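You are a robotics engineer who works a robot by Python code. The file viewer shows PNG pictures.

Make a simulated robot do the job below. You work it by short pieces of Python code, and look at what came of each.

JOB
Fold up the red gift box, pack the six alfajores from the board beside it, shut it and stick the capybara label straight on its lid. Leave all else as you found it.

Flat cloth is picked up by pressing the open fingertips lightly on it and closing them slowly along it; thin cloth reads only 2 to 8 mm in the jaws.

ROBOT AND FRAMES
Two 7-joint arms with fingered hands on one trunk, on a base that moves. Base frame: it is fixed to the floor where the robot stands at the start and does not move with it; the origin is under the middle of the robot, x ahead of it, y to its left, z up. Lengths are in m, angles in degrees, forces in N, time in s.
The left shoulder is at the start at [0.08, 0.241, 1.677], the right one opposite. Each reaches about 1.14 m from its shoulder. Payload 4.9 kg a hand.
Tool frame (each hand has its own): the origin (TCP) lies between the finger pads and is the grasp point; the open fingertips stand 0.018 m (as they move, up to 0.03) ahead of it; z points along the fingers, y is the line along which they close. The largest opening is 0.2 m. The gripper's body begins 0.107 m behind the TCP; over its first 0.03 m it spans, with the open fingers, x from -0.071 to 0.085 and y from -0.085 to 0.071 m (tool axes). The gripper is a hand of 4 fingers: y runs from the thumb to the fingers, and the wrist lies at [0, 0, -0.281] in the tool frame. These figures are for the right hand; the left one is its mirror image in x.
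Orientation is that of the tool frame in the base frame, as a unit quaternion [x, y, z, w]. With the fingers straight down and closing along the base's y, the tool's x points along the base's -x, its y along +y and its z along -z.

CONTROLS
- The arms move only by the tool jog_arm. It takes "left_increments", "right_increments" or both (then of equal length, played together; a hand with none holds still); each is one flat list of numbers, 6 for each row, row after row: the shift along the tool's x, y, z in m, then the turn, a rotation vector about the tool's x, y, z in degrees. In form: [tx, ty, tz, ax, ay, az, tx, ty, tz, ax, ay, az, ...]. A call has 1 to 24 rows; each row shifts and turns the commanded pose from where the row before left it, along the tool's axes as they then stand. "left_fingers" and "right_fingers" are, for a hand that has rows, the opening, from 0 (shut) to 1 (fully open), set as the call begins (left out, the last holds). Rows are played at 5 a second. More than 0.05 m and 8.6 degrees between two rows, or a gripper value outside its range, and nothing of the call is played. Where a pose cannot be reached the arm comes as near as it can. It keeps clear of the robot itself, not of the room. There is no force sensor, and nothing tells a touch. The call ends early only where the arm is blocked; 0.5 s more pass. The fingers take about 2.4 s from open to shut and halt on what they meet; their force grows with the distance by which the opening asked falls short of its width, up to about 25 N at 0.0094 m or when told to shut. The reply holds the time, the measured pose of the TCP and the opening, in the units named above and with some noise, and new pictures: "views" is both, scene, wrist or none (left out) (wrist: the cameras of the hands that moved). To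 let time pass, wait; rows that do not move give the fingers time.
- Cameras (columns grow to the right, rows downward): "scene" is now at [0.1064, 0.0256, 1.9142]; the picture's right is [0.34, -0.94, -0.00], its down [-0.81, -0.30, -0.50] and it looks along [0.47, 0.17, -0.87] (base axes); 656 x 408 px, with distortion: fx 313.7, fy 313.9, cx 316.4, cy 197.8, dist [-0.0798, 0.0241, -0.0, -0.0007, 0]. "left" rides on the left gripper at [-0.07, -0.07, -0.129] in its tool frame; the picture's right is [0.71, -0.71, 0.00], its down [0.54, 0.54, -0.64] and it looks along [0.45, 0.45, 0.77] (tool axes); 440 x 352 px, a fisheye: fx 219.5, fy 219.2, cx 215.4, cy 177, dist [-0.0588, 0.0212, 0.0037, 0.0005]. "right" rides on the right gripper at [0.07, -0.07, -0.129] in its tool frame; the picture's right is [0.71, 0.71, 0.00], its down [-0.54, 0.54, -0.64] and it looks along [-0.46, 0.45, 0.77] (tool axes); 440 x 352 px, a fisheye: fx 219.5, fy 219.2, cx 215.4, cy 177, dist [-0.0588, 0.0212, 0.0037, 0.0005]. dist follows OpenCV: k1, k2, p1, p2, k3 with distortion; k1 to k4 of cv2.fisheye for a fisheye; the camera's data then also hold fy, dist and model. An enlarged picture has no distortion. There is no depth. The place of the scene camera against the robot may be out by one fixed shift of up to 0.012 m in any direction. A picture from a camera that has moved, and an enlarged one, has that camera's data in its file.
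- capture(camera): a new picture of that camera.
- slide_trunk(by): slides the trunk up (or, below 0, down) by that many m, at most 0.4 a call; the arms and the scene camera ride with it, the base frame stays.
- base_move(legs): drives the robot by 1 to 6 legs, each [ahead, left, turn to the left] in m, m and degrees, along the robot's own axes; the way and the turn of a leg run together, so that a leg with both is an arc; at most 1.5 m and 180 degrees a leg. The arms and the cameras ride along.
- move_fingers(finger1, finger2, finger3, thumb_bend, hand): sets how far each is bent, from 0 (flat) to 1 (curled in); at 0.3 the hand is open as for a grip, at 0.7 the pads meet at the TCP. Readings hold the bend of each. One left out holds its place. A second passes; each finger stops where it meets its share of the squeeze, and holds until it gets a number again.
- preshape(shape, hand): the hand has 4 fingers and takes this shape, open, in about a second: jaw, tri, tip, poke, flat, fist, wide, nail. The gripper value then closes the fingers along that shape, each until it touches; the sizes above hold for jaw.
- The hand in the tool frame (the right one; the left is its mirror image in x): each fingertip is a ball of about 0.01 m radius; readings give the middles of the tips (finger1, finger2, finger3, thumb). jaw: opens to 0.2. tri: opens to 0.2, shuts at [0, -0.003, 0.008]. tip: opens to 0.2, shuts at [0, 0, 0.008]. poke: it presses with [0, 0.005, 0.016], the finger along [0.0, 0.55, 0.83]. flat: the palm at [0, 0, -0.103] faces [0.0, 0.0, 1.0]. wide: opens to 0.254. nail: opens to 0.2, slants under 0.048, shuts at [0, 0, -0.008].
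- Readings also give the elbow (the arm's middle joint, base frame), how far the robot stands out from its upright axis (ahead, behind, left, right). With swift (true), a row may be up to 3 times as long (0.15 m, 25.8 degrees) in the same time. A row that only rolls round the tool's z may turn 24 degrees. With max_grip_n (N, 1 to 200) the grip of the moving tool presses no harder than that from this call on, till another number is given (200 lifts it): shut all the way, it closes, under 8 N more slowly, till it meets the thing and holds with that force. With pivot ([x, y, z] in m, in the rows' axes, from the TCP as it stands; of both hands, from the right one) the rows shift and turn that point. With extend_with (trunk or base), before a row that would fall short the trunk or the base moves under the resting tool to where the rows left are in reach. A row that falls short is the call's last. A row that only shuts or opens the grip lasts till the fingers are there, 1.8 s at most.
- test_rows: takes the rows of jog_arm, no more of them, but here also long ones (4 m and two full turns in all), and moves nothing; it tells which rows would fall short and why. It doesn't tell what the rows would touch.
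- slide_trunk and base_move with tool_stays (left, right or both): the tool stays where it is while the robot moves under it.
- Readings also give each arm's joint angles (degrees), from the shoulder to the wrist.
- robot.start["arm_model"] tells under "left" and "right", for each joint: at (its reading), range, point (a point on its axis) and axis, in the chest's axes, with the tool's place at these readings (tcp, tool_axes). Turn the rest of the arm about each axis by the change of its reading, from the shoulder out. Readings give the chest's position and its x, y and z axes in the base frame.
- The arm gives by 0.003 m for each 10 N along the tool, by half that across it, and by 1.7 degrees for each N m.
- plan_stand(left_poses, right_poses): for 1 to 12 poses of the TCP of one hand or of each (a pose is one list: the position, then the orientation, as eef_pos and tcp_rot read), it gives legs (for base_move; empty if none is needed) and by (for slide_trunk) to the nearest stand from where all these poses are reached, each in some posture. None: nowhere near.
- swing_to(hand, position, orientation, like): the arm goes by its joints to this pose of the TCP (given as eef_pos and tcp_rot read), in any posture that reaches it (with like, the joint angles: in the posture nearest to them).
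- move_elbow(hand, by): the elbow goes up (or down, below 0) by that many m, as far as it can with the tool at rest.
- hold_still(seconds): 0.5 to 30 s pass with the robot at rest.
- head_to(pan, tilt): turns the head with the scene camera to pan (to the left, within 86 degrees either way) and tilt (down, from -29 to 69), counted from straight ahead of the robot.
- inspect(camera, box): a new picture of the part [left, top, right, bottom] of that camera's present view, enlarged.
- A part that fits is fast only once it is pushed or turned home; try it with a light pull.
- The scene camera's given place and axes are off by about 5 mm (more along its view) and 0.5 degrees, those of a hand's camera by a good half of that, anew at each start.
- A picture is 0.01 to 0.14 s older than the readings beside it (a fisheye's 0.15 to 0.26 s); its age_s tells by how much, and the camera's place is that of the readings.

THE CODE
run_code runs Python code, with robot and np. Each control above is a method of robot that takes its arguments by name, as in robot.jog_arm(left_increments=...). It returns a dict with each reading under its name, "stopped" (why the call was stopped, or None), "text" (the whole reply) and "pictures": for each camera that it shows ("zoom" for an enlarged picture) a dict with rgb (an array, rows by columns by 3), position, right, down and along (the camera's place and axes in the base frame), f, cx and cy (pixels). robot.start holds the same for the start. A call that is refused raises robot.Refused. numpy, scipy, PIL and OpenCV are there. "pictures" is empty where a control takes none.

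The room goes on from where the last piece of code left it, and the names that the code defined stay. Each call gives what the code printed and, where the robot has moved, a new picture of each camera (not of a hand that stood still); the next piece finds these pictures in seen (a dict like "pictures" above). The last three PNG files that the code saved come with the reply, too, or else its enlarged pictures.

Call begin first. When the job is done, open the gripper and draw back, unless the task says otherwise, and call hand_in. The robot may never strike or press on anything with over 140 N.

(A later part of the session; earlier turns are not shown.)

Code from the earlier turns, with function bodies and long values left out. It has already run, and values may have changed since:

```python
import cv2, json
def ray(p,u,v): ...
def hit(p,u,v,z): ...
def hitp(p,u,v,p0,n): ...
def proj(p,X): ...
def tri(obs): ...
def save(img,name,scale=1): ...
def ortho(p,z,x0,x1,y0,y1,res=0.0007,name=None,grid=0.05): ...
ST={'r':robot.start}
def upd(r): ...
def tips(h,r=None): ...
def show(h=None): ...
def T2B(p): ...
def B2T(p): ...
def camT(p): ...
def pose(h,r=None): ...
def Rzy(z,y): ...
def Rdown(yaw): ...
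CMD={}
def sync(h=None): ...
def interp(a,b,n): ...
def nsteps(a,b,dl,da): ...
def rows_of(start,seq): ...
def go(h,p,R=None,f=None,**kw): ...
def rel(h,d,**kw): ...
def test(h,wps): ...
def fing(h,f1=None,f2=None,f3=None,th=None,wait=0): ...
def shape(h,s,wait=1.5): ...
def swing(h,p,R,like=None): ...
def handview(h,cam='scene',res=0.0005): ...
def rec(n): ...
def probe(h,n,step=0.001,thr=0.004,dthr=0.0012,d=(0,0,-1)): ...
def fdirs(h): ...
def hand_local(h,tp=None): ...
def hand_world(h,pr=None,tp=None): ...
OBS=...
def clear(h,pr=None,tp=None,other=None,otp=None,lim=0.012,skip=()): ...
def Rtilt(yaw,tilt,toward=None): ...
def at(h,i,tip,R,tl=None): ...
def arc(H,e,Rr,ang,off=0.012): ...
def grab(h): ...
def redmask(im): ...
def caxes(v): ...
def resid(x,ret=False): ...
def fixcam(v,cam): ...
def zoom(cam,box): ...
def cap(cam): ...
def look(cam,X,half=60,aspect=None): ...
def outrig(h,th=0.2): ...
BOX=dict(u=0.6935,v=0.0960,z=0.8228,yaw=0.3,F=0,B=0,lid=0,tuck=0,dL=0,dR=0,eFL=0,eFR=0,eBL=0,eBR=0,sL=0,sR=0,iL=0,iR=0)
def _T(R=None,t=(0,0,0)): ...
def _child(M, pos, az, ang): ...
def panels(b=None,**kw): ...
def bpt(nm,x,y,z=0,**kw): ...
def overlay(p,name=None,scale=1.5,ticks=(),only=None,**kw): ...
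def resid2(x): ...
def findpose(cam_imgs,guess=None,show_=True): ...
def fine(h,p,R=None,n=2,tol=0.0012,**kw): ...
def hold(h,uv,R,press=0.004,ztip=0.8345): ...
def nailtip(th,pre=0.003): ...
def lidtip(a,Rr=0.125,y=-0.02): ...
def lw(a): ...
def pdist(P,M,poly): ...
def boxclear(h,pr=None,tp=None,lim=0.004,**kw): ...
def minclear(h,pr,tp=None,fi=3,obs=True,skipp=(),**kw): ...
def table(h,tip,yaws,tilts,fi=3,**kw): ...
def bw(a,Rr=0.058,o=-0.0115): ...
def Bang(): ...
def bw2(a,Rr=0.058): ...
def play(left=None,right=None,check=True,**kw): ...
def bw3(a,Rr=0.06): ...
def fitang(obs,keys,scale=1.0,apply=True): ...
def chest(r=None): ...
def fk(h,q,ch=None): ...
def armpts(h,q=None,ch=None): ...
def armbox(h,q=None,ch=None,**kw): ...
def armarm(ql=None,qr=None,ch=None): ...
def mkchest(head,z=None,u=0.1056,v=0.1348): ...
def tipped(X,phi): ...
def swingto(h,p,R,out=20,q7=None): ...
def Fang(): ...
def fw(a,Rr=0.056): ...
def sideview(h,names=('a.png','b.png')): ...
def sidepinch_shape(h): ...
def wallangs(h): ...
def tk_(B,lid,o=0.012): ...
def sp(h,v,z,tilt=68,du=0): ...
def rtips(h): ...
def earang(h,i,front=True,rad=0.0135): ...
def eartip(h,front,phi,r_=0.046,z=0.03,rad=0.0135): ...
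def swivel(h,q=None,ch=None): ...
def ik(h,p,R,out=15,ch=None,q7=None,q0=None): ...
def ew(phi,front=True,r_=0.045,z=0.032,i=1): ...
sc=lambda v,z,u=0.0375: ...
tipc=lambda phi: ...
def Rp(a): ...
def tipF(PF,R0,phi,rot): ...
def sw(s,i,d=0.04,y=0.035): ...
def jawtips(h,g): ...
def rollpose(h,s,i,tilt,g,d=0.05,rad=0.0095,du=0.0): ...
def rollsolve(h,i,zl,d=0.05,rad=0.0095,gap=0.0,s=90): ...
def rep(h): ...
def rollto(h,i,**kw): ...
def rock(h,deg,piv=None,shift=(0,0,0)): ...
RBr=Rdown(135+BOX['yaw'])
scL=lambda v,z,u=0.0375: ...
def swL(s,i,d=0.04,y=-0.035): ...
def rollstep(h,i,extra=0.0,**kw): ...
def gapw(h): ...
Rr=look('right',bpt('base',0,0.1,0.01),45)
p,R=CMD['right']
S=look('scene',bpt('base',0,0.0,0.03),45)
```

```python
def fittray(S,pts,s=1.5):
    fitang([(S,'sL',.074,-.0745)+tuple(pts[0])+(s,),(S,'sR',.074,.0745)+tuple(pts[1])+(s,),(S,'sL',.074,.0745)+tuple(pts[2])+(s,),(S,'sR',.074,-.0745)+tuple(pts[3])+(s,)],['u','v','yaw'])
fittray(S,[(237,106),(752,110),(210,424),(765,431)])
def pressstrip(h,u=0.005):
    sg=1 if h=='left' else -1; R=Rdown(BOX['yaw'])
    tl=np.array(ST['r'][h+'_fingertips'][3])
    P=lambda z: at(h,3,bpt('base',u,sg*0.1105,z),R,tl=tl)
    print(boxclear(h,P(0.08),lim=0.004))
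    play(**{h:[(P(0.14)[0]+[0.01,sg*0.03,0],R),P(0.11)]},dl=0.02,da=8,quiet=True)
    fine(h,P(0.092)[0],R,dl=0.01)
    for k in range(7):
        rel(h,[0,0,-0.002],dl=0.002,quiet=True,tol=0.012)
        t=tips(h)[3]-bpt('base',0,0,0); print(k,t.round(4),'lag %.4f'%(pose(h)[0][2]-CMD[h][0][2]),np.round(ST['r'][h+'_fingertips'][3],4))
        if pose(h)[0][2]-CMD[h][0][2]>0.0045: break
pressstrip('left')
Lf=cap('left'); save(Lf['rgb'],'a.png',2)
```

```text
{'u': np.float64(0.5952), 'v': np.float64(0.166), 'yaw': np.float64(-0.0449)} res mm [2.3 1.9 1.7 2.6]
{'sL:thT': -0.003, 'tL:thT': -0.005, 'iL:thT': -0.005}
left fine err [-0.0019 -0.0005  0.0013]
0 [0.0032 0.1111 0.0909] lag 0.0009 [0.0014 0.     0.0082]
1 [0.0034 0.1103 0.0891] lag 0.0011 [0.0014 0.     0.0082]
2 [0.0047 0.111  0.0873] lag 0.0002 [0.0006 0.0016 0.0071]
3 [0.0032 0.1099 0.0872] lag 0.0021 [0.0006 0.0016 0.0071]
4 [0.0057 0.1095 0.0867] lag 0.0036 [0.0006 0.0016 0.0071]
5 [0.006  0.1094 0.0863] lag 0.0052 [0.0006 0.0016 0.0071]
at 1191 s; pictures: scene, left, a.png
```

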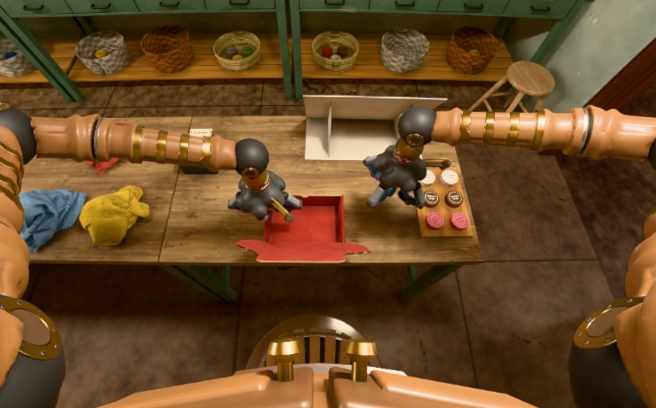

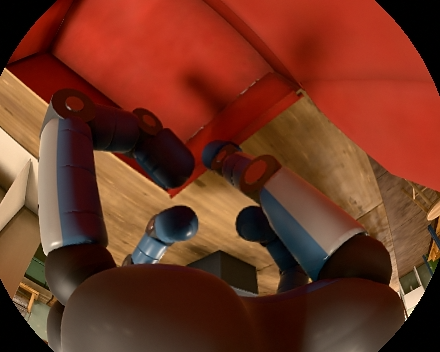

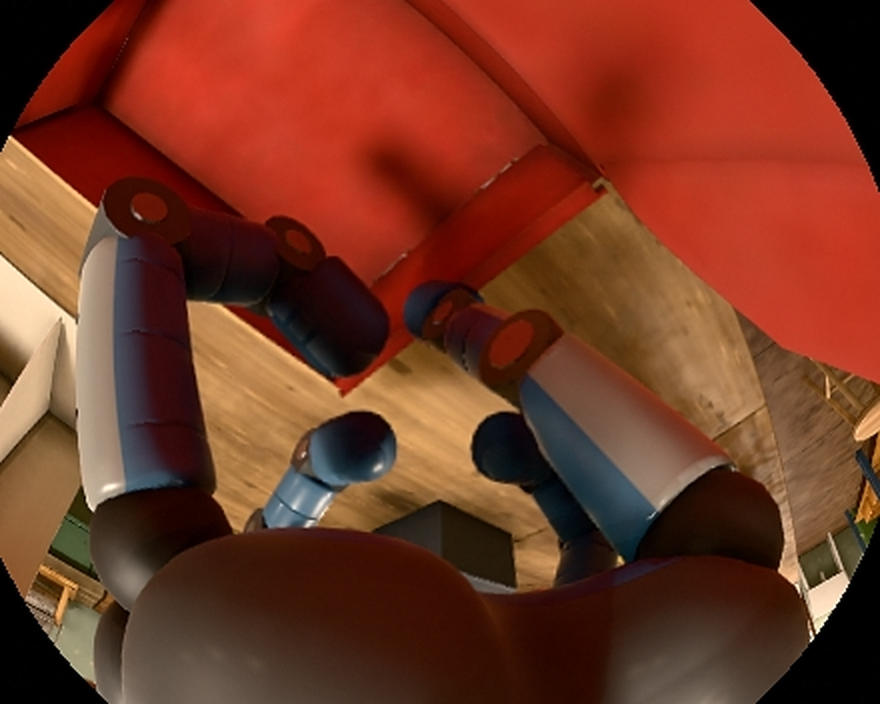

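```python
A=look('left',bpt('base',-0.04,0.105,0.002),25)
rel('left',[0,0,0.02],dl=0.004,tol=0.012,quiet=True)
B_=look('left',bpt('base',-0.04,0.105,0.002),25)
save(np.hstack([A['rgb'],B_['rgb']]),'a.png',1.4)
go('left',[0.62,0.40,0.97],dl=0.02)
pressstrip('right')
A=look('right',bpt('base',-0.04,-0.105,0.002),25)
rel('right',[0,0,0.02],dl=0.004,tol=0.012,quiet=True)
B_=look('right',bpt('base',-0.04,-0.105,0.002),25)
save(np.hstack([A['rgb'],B_['rgb']]),'b.png',1.4)
```

```text
left at [0.6172 0.4005 0.9687] err [-0.0028  0.0005 -0.0013] 0.4 deg
{'sR:thT': -0.004, 'tR:thT': -0.005, 'iR:thT': -0.005}
right fine err [-0.0004  0.0002 -0.0012]
0 [ 0.0049 -0.1107  0.0902] lag 0.0002 [-0.0002  0.0002  0.0079]
1 [ 0.0059 -0.1117  0.0867] lag -0.0013 [-0.0002  0.0002  0.0079]
2 [ 0.0053 -0.1103  0.0874] lag 0.0014 [-0.0002  0.0002  0.0079]
3 [ 0.0065 -0.1099  0.089 ] lag 0.0036 [0.0003 0.0023 0.0065]
4 [ 0.0062 -0.1098  0.0886] lag 0.0052 [0.0003 0.0023 0.0065]
at 1205 s; pictures: scene, right, left, a.png, b.png
```

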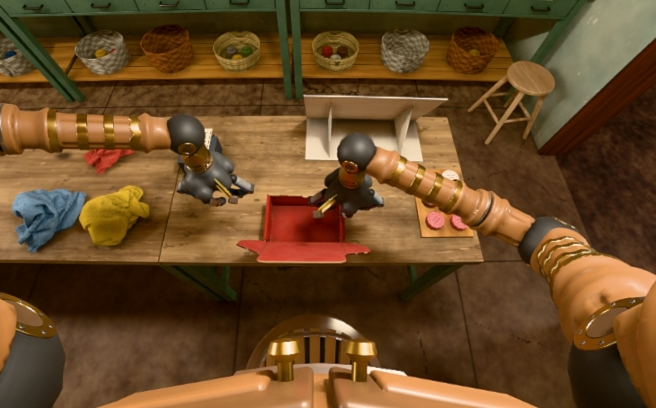

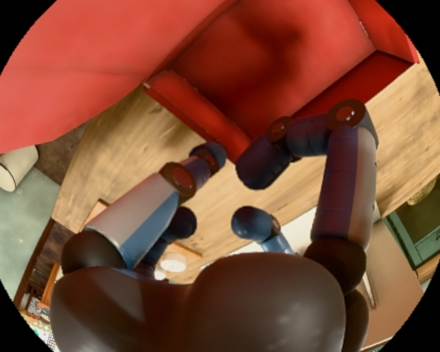

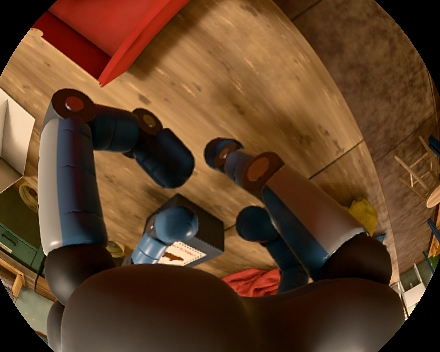

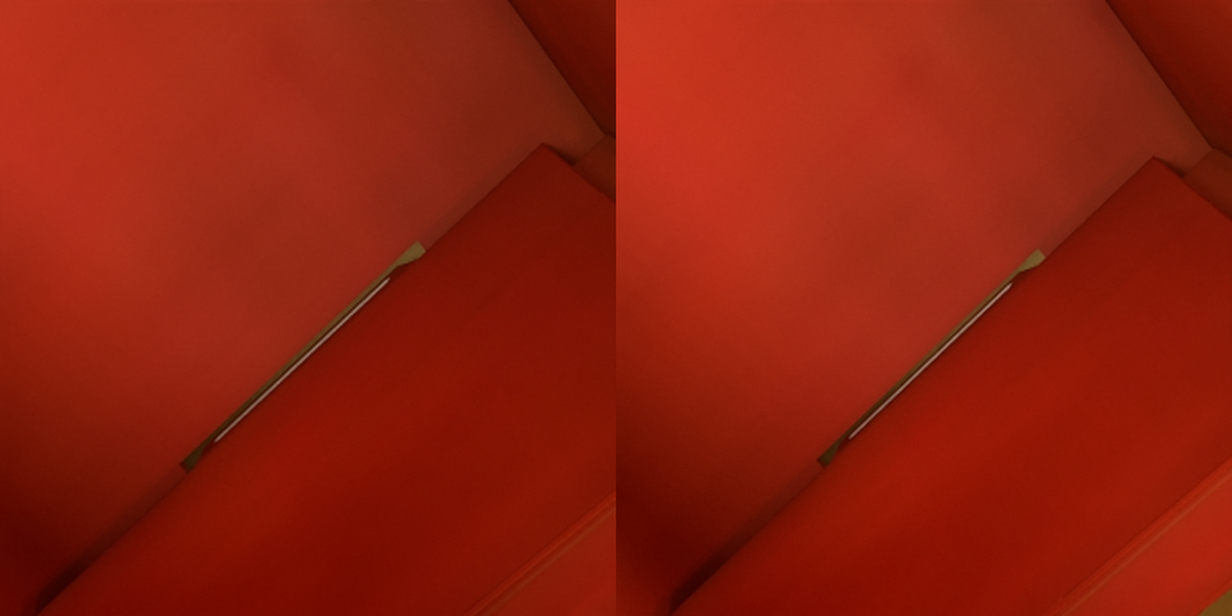

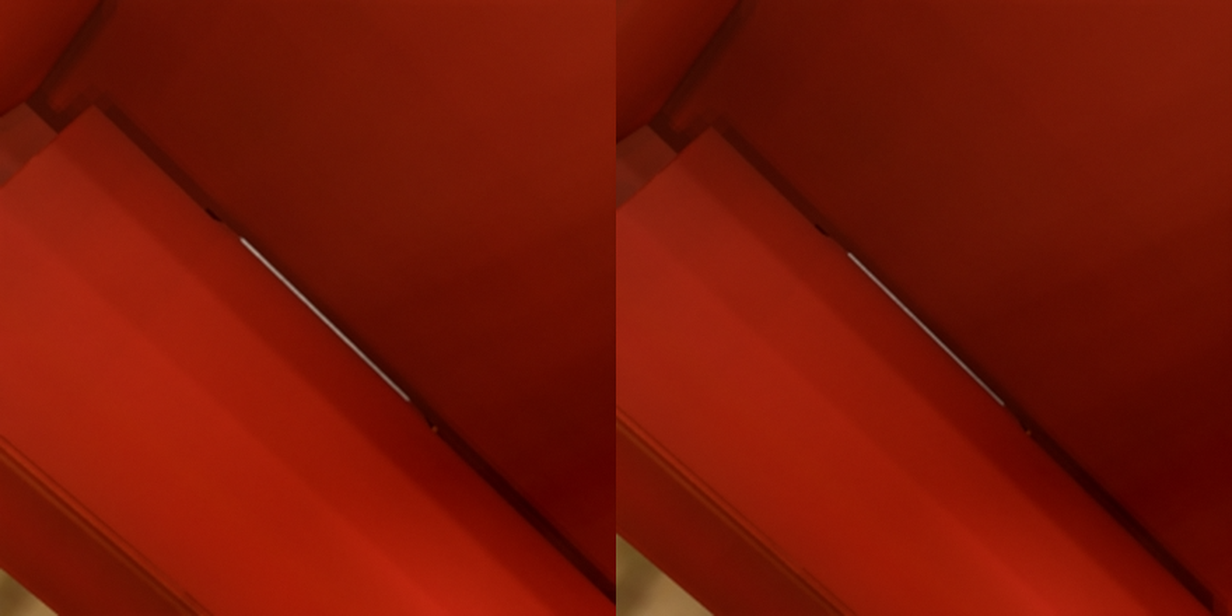

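```python
go('right',bpt('base',0.01,-0.115,0.14),Rdown(45+BOX['yaw']),dl=0.02,da=8)
shape('right','jaw',0.5)
go('right',CMD['right'][0]+[0,0,0.001],f=0.2,quiet=True); upd(robot.hold_still(seconds=1.8))
R45=Rdown(45+BOX['yaw'])
print(boxclear('right',(bpt('base',0.003,-0.111,0.028),R45),lim=0.01))
fine('right',bpt('base',0.003,-0.111,0.09),R45,dl=0.02)
fine('right',bpt('base',0.003,-0.111,0.028),R45,dl=0.015)
fing('right',0.75,0.75,0.75,0.75,wait=0.5); rep('right'); print(gapw('right'))
A=look('right',bpt('base',-0.04,-0.105,0.002),25)
fing('right',0.77,0.77,0.77,0.77,wait=0.5); rep('right'); print(gapw('right'))
rock('right',-3.5,shift=[0,0,-0.001]); rock('right',-3.5,shift=[0,0,-0.001]); rep('right'); print(gapw('right'))
B_=look('right',bpt('base',-0.04,-0.105,0.002),25)
save(np.hstack([A['rgb'],B_['rgb']]),'b.png',1.4)
```

```text
right at [0.6046 0.0513 0.9611] err [-0.0005  0.0003  0.0001] 0.3 deg
{'base:f1T': 0.008, 'base:f2T': 0.008, 'eFR:f3T': 0.008, 'eBR:thT': 0.008, 'lid:cam': 0.01, 'dR:cam': 0.009, 'sR:thT': 0.006, 'sR:f3T': 0.006, 'iR:f1T': 0.007, 'iR:f2T': 0.007}
right fine err [-0.0003  0.0004 -0.0002]
right fine err [ 0.     -0.0008  0.0004]
right tips [[-0.0106, -0.094, 0.02], [0.018, -0.0934, 0.0184], [0.0116, -0.1194, 0.0227], [-0.0048, -0.118, 0.0205]] bend [0.65, 0.64, 0.69, 0.7] errL [-0.0037  0.0005 -0.0016] errR [-0.0002  0.0006  0.0015]
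0.025
right tips [[-0.0086, -0.0937, 0.0174], [0.0185, -0.0935, 0.0173], [0.0128, -0.1182, 0.0208], [-0.0024, -0.1172, 0.0212]] bend [0.65, 0.64, 0.7, 0.7] errL [-0.0035  0.0006 -0.0015] errR [ 0.0004 -0.      0.0007]
0.0241
right tips [[-0.0082, -0.0942, 0.0159], [0.0182, -0.094, 0.0147], [0.0127, -0.1182, 0.021], [-0.0026, -0.1171, 0.0212]] bend [0.65, 0.64, 0.7, 0.7] errL [-0.0037  0.0006 -0.0016] errR [ 0.0002 -0.0001  0.0029]
0.0235
at 1221 s; pictures: scene, right, b.png
```

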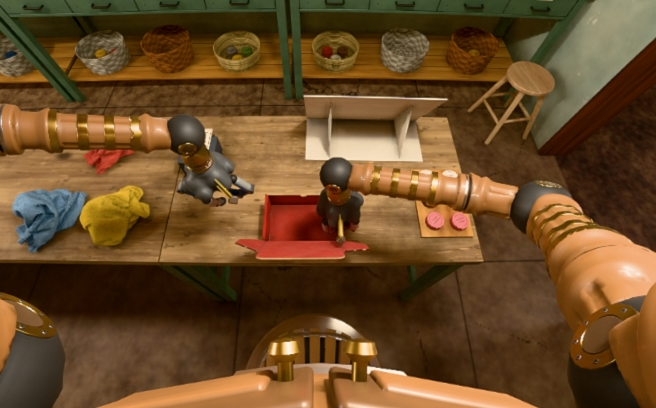

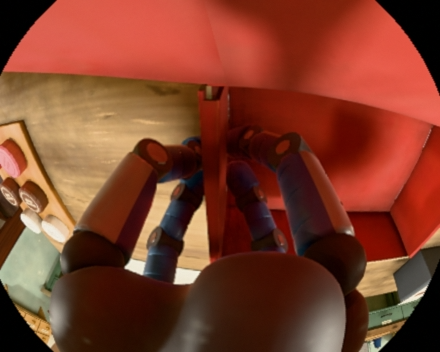

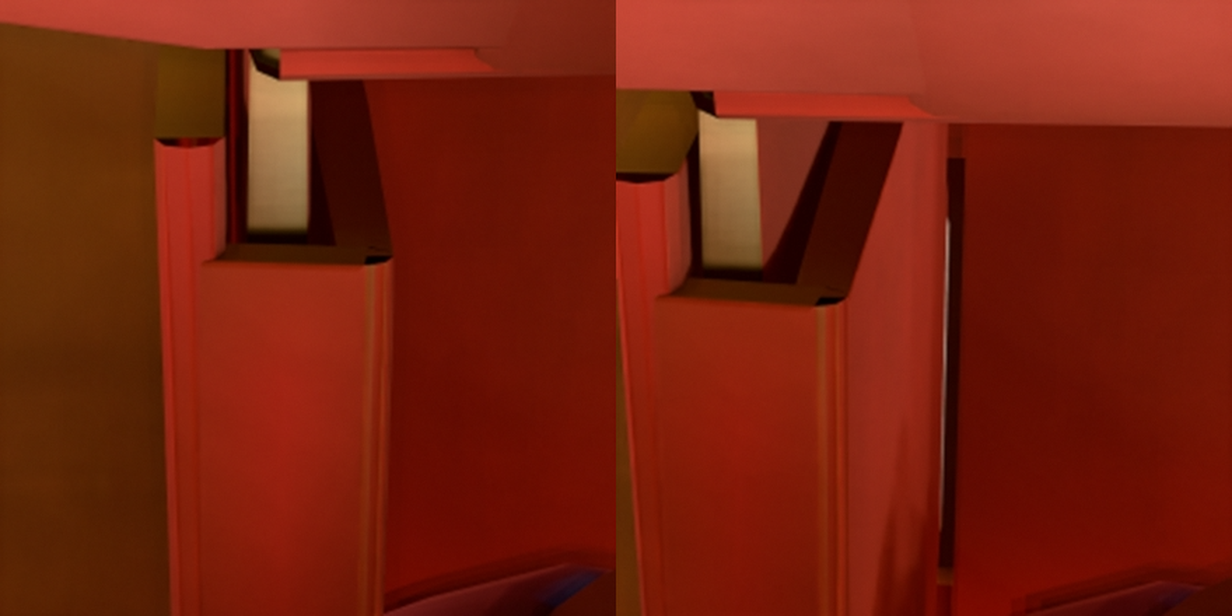

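```python
rock('right',-3,shift=[0,0,-0.0015]); rep('right')
A=look('right',bpt('base',-0.04,-0.10,0.002),25)
fing('right',0.61,0.61,0.61,0.61,wait=0.5); rep('right')
B_=look('right',bpt('base',-0.04,-0.10,0.002),25)
save(np.hstack([A['rgb'],B_['rgb']]),'b.png',1.4)
```

```text
right tips [[-0.0103, -0.0928, 0.0153], [0.0161, -0.0923, 0.0154], [0.0107, -0.1164, 0.0215], [-0.0046, -0.1155, 0.0217]] bend [0.65, 0.64, 0.7, 0.7] errL [-0.0038  0.0009 -0.0015] errR [-0.0018  0.0016  0.0049]
right tips [[-0.0124, -0.0904, 0.0136], [0.0186, -0.0892, 0.0136], [0.0248, -0.1321, 0.0223], [-0.0199, -0.1318, 0.0228]] bend [0.63, 0.62, 0.62, 0.61] errL [-0.0038  0.0008 -0.0015] errR [-0.0006  0.001   0.0036]
at 1224 s; pictures: scene, right, b.png
```

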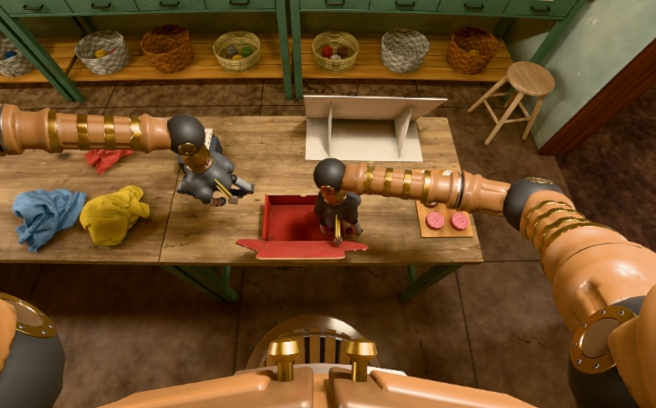

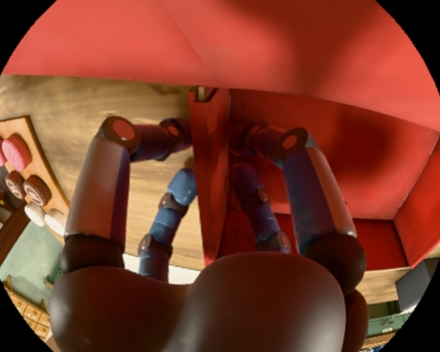

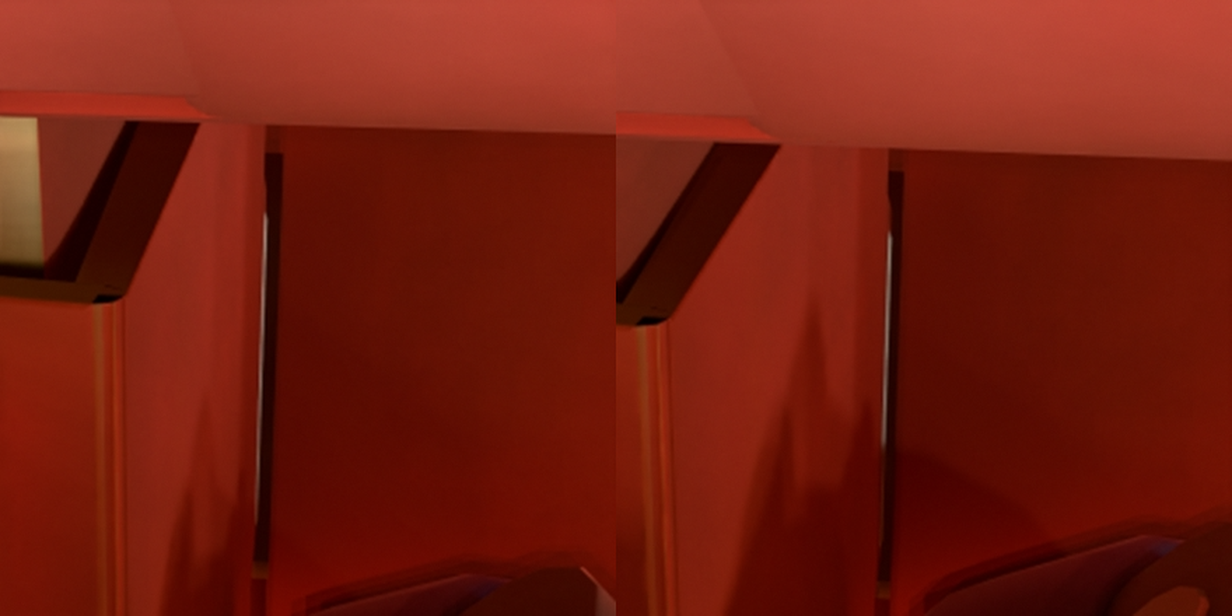

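```python
p,R=CMD['right']
play(right=[(p+[0,0.004,0.007],R)],dl=0.003,tol=0.012,quiet=True); sync('right'); p,R=CMD['right']
play(right=[(p+[0,0.0,0.02],R45),(bpt('base',0.012,-0.107,0.10),R45),(bpt('base',0.025,-0.13,0.145),R45)],dl=0.012)
shape('right','poke',2.0)
S=look('scene',bpt('base',0,0.0,0.03),45); overlay(S,'a.png',1.5,only=['base','F','sL','sR','B'])
```

```text
right at [0.6222 0.0364 0.9666] err [0.0021 0.0004 0.0006] 0.2 deg
at 1231 s; pictures: scene, right, a.png
```

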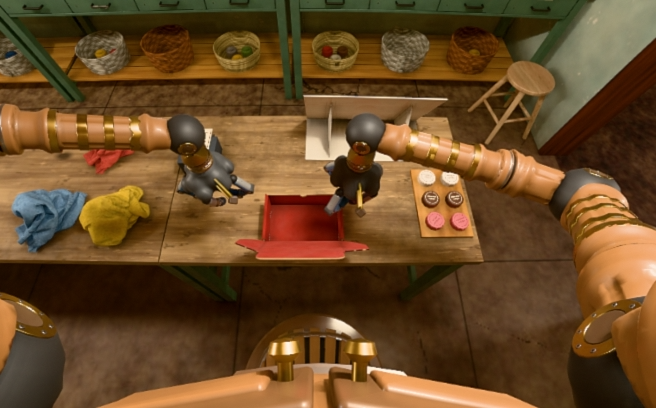

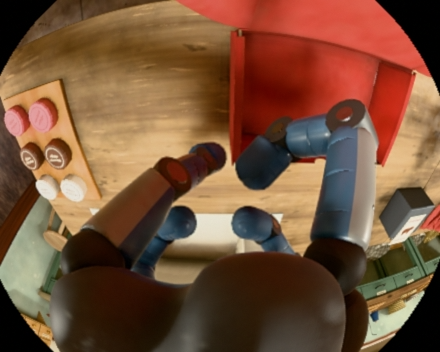

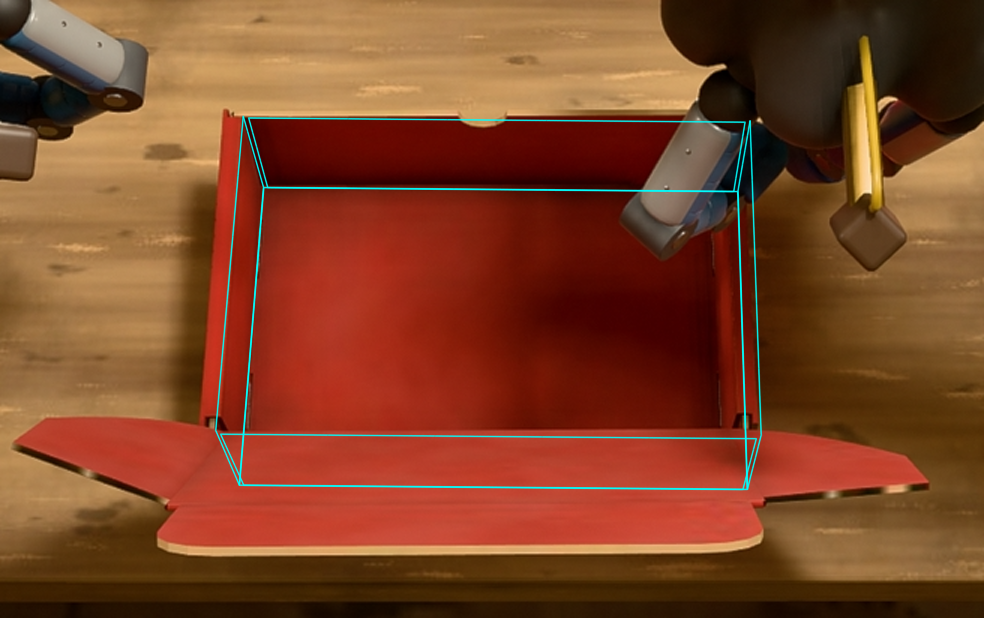

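```python
fitang([(S,'sL',.074,-.0745,229,111,1.5),(S,'sL',.074,.0745,205,424,1.5),(S,'sR',.074,-.0745,753,428,1.5),(S,'F',.071,0,483,114,1.5)],['u','v','yaw'])
pressstrip('right')
rel('right',[0,0,0.02],dl=0.004,tol=0.012,quiet=True)
A=look('right',bpt('base',-0.04,-0.105,0.002),25); B_=look('right',bpt('base',0.04,-0.105,0.002),25)
save(np.hstack([A['rgb'],B_['rgb']]),'b.png',1.4)
A=look('right',bpt('base',0,0.105,0.002),45); save(A['rgb'],'c.png',1.8)
```

```text
{'u': np.float64(0.5981), 'v': np.float64(0.171), 'yaw': np.float64(0.4026)} res mm [0.9 0.6 1.6 0.5]
{'sR:thT': -0.004, 'tR:thT': -0.005, 'iR:thT': -0.005}
right fine err [ 0.0002  0.0002 -0.0008]
0 [ 0.0064 -0.1103  0.0892] lag -0.0008 [-0.0002  0.0003  0.0084]
1 [ 0.0054 -0.1104  0.0875] lag -0.0005 [-0.0002  0.0003  0.0084]
2 [ 0.0055 -0.1112  0.0871] lag 0.0011 [-0.0002  0.0003  0.0084]
3 [ 0.0052 -0.1099  0.0877] lag 0.0030 [-0.0004  0.0006  0.0077]
4 [ 0.0079 -0.1087  0.0869] lag 0.0034 [0.0003 0.0034 0.0069]
5 [ 0.0072 -0.1087  0.0873] lag 0.0052 [0.0003 0.0026 0.0063]
at 1239 s; pictures: scene, right, b.png, c.png
```

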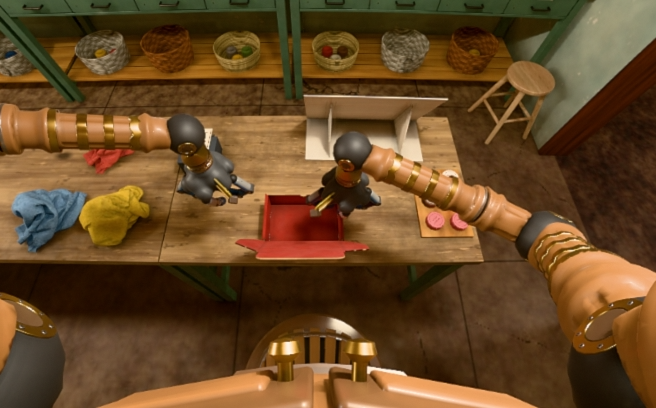

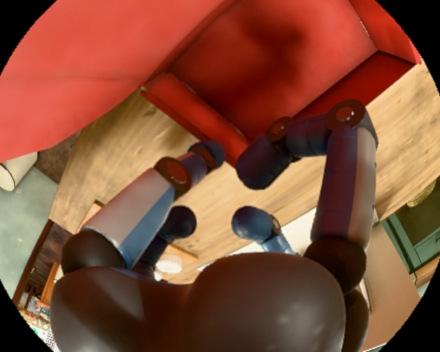

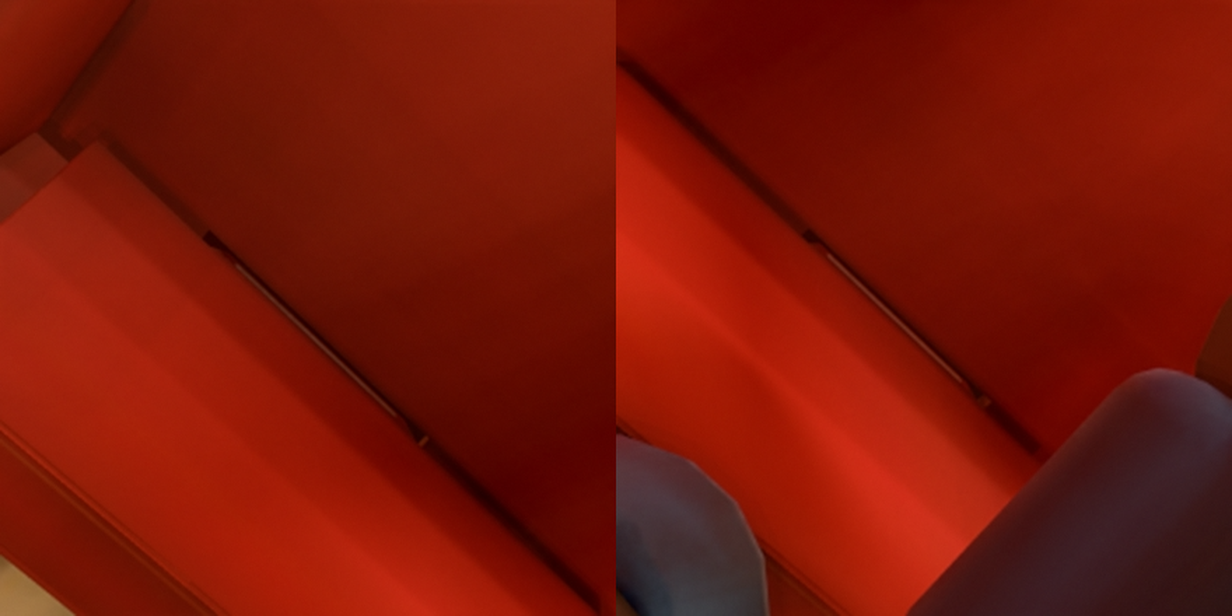

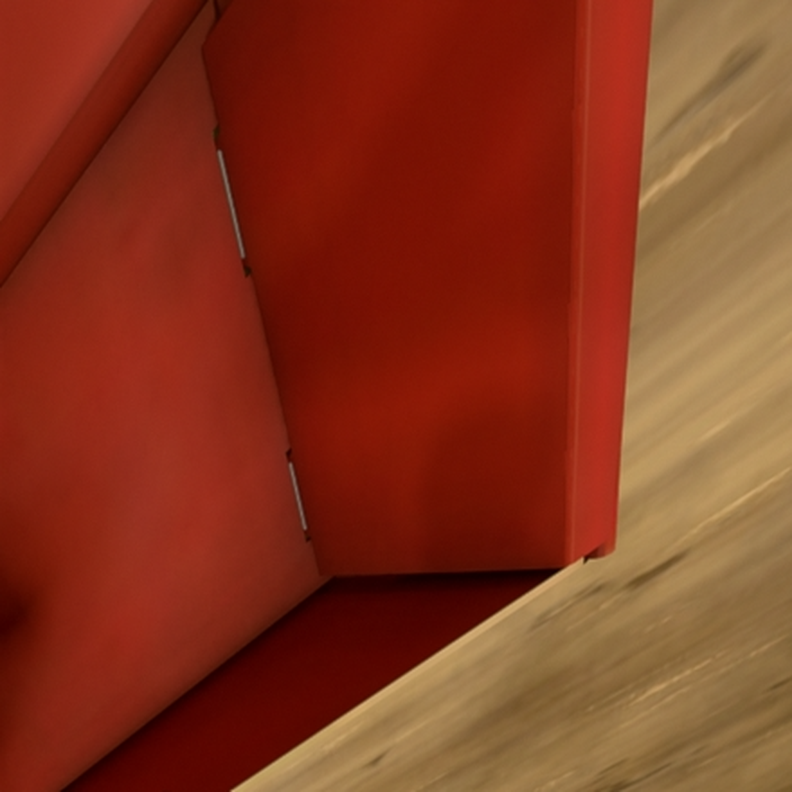

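```python
go('right',bpt('base',0.02,-0.13,0.14),dl=0.02)
w=[(np.array([0.64,-0.15,0.97]),Rdown(45)),(np.array([0.70,-0.28,0.965]),Rdown(45))]
test('right',w); play(right=w,dl=0.03,da=8)
shape('right','jaw',2.0)
S=look('scene',[0.69,-0.28,0.84],30); R1=look('right',[0.69,-0.28,0.85],110)
save(S['rgb'],'a.png',1.5); save(R1['rgb'],'b.png',2)
```

```text
right at [0.6174 0.0409 0.9588] err [-0.0015 -0.0003 -0.0022] 0.4 deg
every row is in reach
right fingertips at the last pose, as now bent (base frame): [[0.633, -0.346, 1.003], [0.681, -0.353, 1.003], [0.674, -0.401, 1.002], [0.653, -0.374, 0.956]]
right at [ 0.6969 -0.2799  0.9653] err [-0.0031  0.0001  0.0003] 0.2 deg
at 1247 s; pictures: scene, right, a.png, b.png
```

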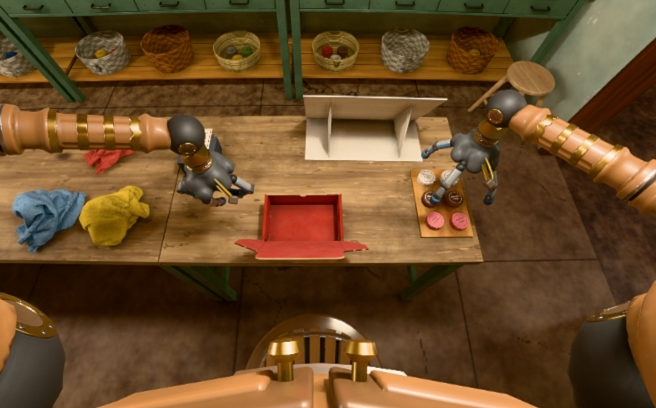

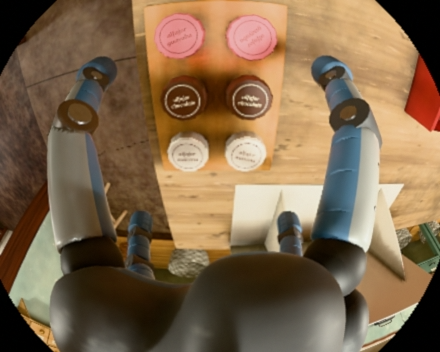

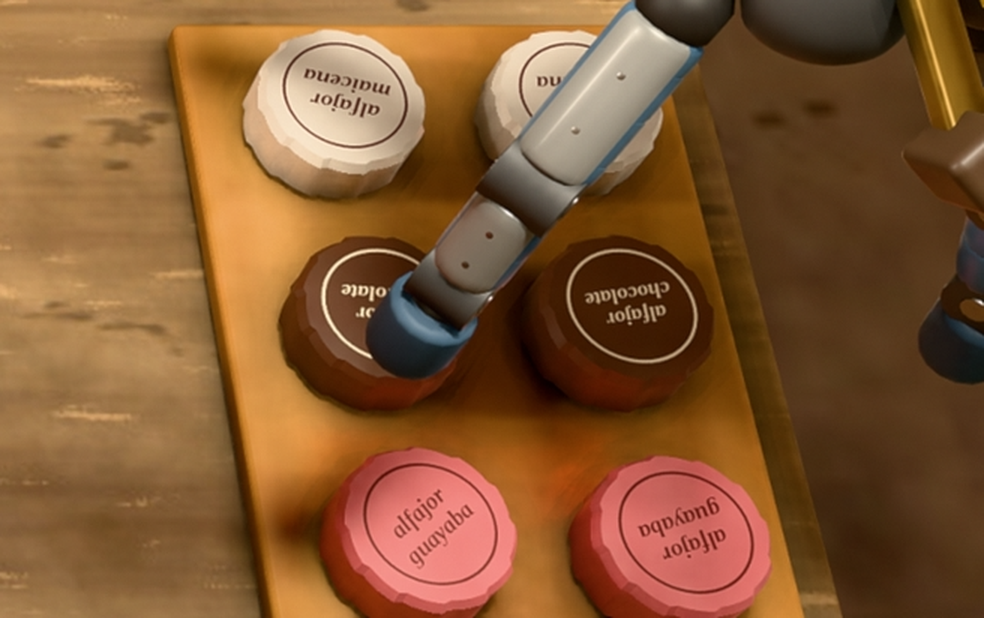

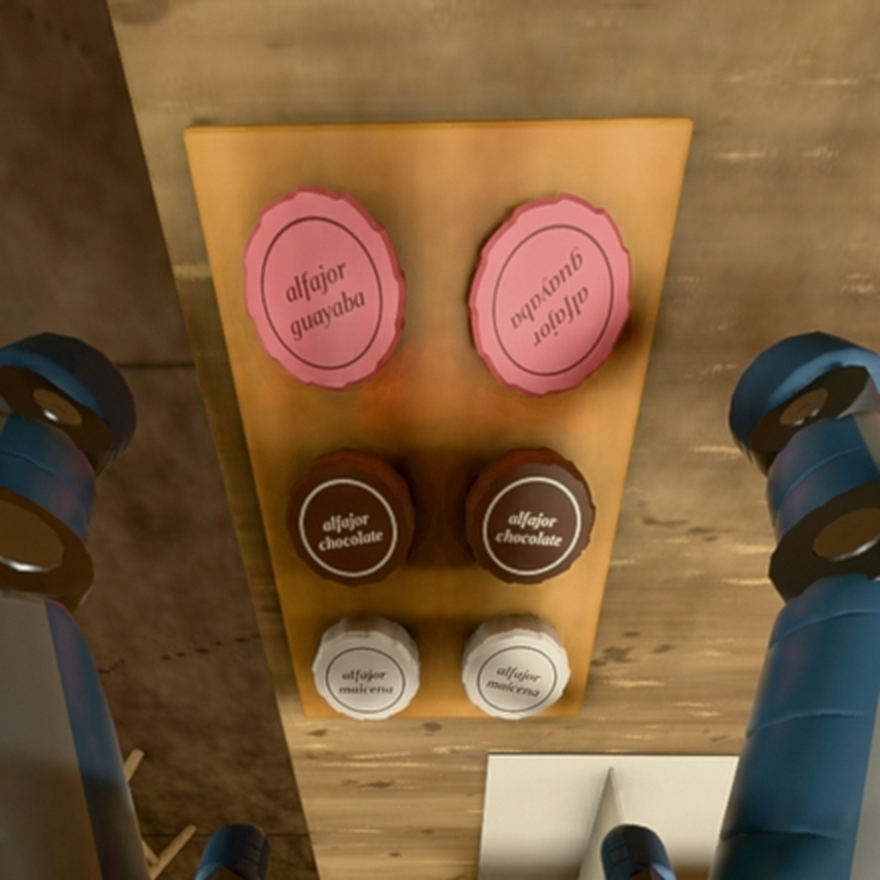

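```python
def px(x,y,s): return ((x+0.5)/s-0.5,(y+0.5)/s-0.5)
cs={'pL':((426,524),(553,299)),'pR':((686,533),(322,292)),'cL':((386,303),(532,526)),'cR':((633,306),(349,527)),'wL':((347,101),(517,682))}
CK={}
for k,(a,b) in cs.items():
    X,res=tri([(S,)+px(*a,1.5),(R1,)+px(*b,2)]); print(k,X.round(4),res); CK[k]=X
zt=np.mean([x[2] for x in CK.values()]); print(zt)
for k,b in dict(pL=(553,299),pR=(322,292),cL=(532,526),cR=(349,527),wL=(517,682),wR=(366,680)).items():
    CK[k]=hit(R1,*px(*b,2),zt); print(k,CK[k].round(4))
for a,b in (((243,275),(405,300)),((470,310),(634,290)),((287,520),(414,520)),((312,670),(421,670))):
    print('dia',np.linalg.norm(hit(R1,*px(*a,2),zt-0.005)-hit(R1,*px(*b,2),zt-0.005)))
for a,b in (((171,28),(581,714)),): print('board',tri([(S,)+px(*a,1.5),(R1,)+px(*b,2)]))
print([hit(R1,*px(*b,2),0.829).round(4) for b in ((187,128),(692,119),(581,714),(304,716))])
```

```text
pL [ 0.6046 -0.2394  0.8589] [0.0018, 0.0018]
pR [ 0.6015 -0.3177  0.863 ] [0.0008, 0.0008]
cL [ 0.6819 -0.2388  0.8588] [0.0018, 0.0018]
cR [ 0.6801 -0.317   0.8626] [0.0013, 0.0013]
wL [ 0.761  -0.2385  0.8579] [0.0004, 0.0004]
0.8602145981394538
pL [ 0.6031 -0.2407  0.8602]
pR [ 0.601  -0.3188  0.8602]
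cL [ 0.6795 -0.2396  0.8602]
cR [ 0.6797 -0.3178  0.8602]
wL [ 0.7599 -0.2389  0.8602]
wR [ 0.7584 -0.3172  0.8602]
dia 0.0550774383243383
dia 0.05643004031862153
dia 0.05497707776219734
dia 0.05682280925846389
board (array([ 0.8053, -0.1924,  0.8303]), [0.001, 0.001])
[array([ 0.5589, -0.3629,  0.829 ]), array([ 0.5573, -0.1957,  0.829 ]), array([ 0.8051, -0.192 ,  0.829 ]), array([ 0.8061, -0.3624,  0.829 ])]
at 1247 s; pictures: none, as the robot has not moved
```

```python
OBS['board']=([0.556,-0.365,0.8],[0.807,-0.191,0.830])
BOX.update(F=89,B=89,lid=-28)
def Rck(tilt=0,toward=0): return Rtilt(135,tilt,toward=toward)
def ckpose(c,R): return (np.array(c,float)-R.apply([0,0,0.008]),R)
for (u,v,t,tw) in ((0,0.03,0,0),(0,0.038,0,0),(0.003,0,0,0),(0.019,0,8,0),(0.019,0,11,0),(0.019,0,14,0)):
    print(u,v,t,boxclear('right',ckpose(bpt('base',u,v,0.021),Rck(t,tw)),jawtips('right',0.325),lim=0.008))
def pick(k,tilt=0,toward=0,zg=0.0195):
    R=Rck(tilt,toward); c=np.r_[CK[k][:2],0.8295+zg]
    go('right',ckpose(c+[0,0,0.085],R)[0],R,f=0.37,dl=0.03,da=8,quiet=True)
    upd(robot.hold_still(seconds=1.0))
    fine('right',ckpose(c+[0,0,0.035],R)[0],R,dl=0.02)
    return c,R
c,R=pick('pL')
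Rr=look('right',CK['pL'],70)
im=cv2.resize(np.ascontiguousarray(Rr['rgb']),None,fx=1.6,fy=1.6)
def circ(im,p,c,r,s,col=(0,255,255)):
    a=np.linspace(0,2*np.pi,40); W=np.array(c)+np.c_[r*np.cos(a),r*np.sin(a),0*a]
    cv2.polylines(im,[np.round(((proj(p,W)+0.5)*s-0.5)*16).astype(np.int32)],True,col,1,cv2.LINE_AA,4)
circ(im,Rr,np.r_[CK['pL'][:2],0.8595],0.02,1.6); circ(im,Rr,np.r_[CK['pL'][:2],0.83],0.0285,1.6); save(im,'a.png')
print(tips('right'))
```

```text
0 0.03 0 {}
0 0.038 0 {}
0.003 0 0 {}
0.019 0 8 {'base:f1T': 0.005, 'base:f2T': 0.005, 'F:f3': 0.004, 'F:th': 0.005}
0.019 0 11 {'base:f1T': 0.004, 'base:f2T': 0.004, 'F:f3': 0.007, 'F:th': 0.007}
0.019 0 14 {'base:f1T': 0.002, 'base:f2T': 0.002}
right fine err [-0.0006 -0.001  -0.0007]
[[ 0.5693 -0.2746  0.8841]
 [ 0.5701 -0.2086  0.8831]
 [ 0.6345 -0.2098  0.8829]
 [ 0.6361 -0.2748  0.8835]]
at 1253 s; pictures: scene, right, a.png
```

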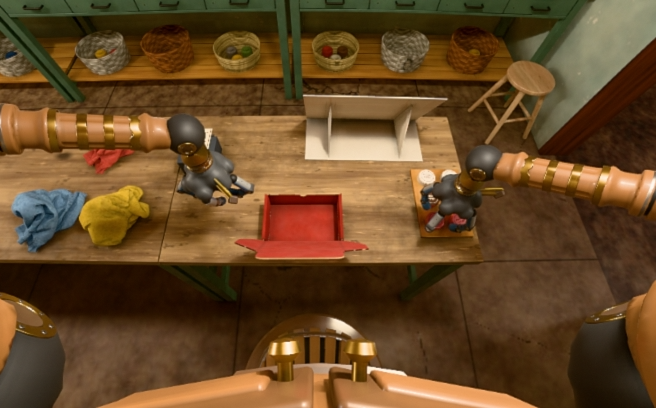

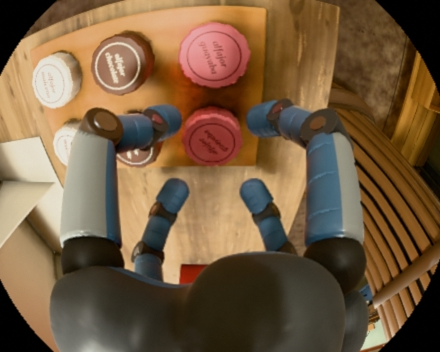

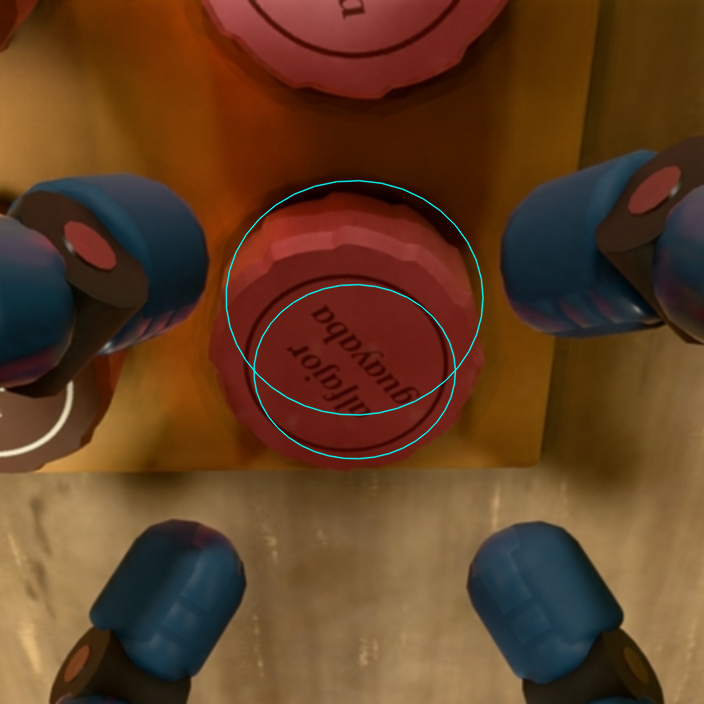

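```python
def grasp(c,R,off=(0.001,-0.001,0)):
    fine('right',ckpose(c+off,R)[0],R,dl=0.008,n=1)
    go('right',CMD['right'][0],f=0.0,grip=5,quiet=True); upd(robot.hold_still(seconds=1.0))
    print('gap',ST['r']['right_finger_gap'],np.round(ST['r']['right_fingertips'],4).tolist())
    rel('right',[0,0,0.012],dl=0.004,quiet=True); rel('right',[0,0,0.04],dl=0.012,quiet=True)
    print('gap',ST['r']['right_finger_gap'])
grasp(c,R)
save(cap('right')['rgb'],'a.png',1.6)
```

```text
right fine err [ 0.0001 -0.001  -0.0004]
gap 0.0508 [[0.0357, 0.0002, 0.0078], [0.0008, 0.036, 0.0083], [-0.0341, -0.0003, 0.0079], [0.0002, -0.0345, 0.008]]
gap 0.0508
at 1258 s; pictures: scene, right, a.png
```

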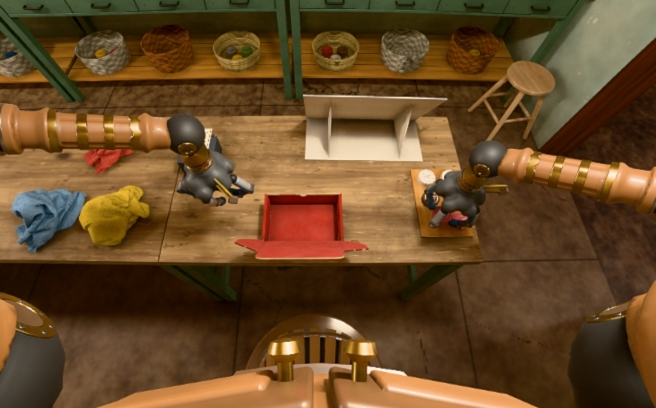

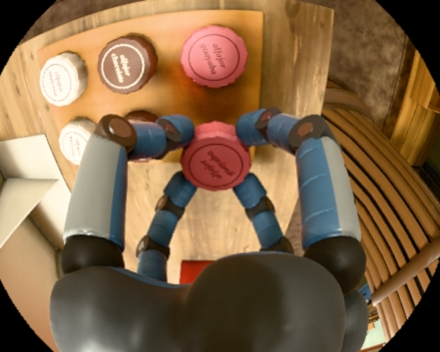

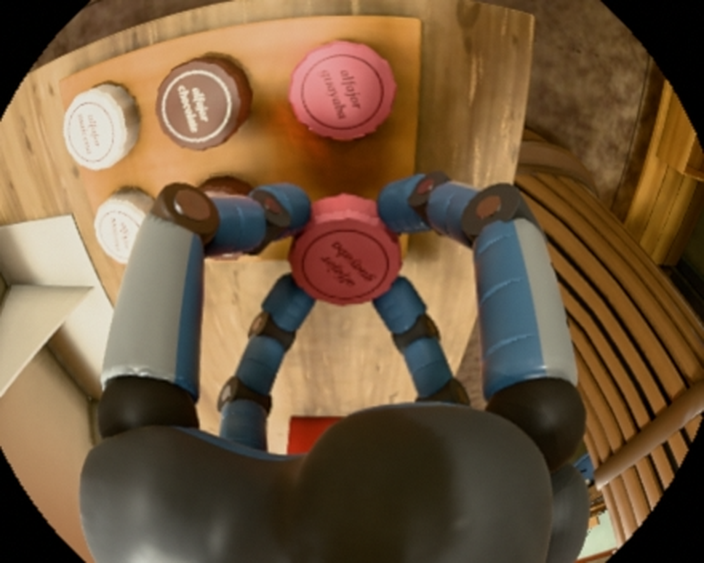

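```python
def place(u,v,R,ztip=0.0205,g=0.31,Rend=None):
    Rend=Rend or R
    top=ckpose(bpt('base',u+0.004,v,0.122),R); cur=CMD['right'][0]
    print(clear('right',top),clear('right',ckpose(bpt('base',u,v,ztip),Rend)),boxclear('right',ckpose(bpt('base',u,v,ztip),Rend),lim=0.005))
    play(right=[(np.r_[cur[:2],top[0][2]],R),(np.array([0.62,-0.02,top[0][2]]),R),top],dl=0.025,quiet=True)
    fine('right',ckpose(bpt('base',u,v,0.045),Rend)[0],Rend,dl=0.015)
    go('right',ckpose(bpt('base',u,v,ztip+0.003),Rend)[0],dl=0.008,quiet=True)
    go('right',ckpose(bpt('base',u,v,ztip-0.001),Rend)[0],dl=0.002,quiet=True); rep('right')
    go('right',CMD['right'][0],f=g,quiet=True); upd(robot.hold_still(seconds=0.6)); rep('right')
    d=-Rend.apply([0,0,1])
    rel('right',[0,0,0.03],dl=0.008,quiet=True); go('right',top[0]+[0.005,0,0],R,dl=0.02,quiet=True)
go('left',[0.63,0.44,0.97],dl=0.02,quiet=True)
place(-0.004,0.036,R)
go('right',[0.62,-0.10,0.96],dl=0.03,quiet=True)
S=look('scene',bpt('base',0,0.0,0.03),45); im=overlay(S,None,1.5,only=['base','F','sL','sR','B']); circ(im,S,bpt('base',-0.004,0.036,0.0305),0.02,1.5); save(im,'a.png')
```

```text
{} {'table:f1': 0.01, 'table:f2': 0.01, 'table:f3': 0.01, 'table:th': 0.01} {}
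right fine err [-0.0007 -0.0011 -0.0014]
right tips [[-0.031, 0.0103, 0.0205], [-0.031, 0.0603, 0.0197], [0.0193, 0.0587, 0.0202], [0.0182, 0.0108, 0.0202]] bend [0.6, 0.6, 0.6, 0.6] errL [-0.0025 -0.0009 -0.0027] errR [-0.0013 -0.0009  0.0007]
right tips [[-0.0346, 0.007, 0.0213], [-0.0336, 0.0637, 0.0196], [0.0249, 0.0643, 0.0186], [0.0232, 0.0054, 0.0205]] bend [0.58, 0.58, 0.57, 0.58] errL [-0.0025 -0.0009 -0.0027] errR [-0.0013 -0.0005  0.001 ]
at 1276 s; pictures: scene, right, left, a.png
```

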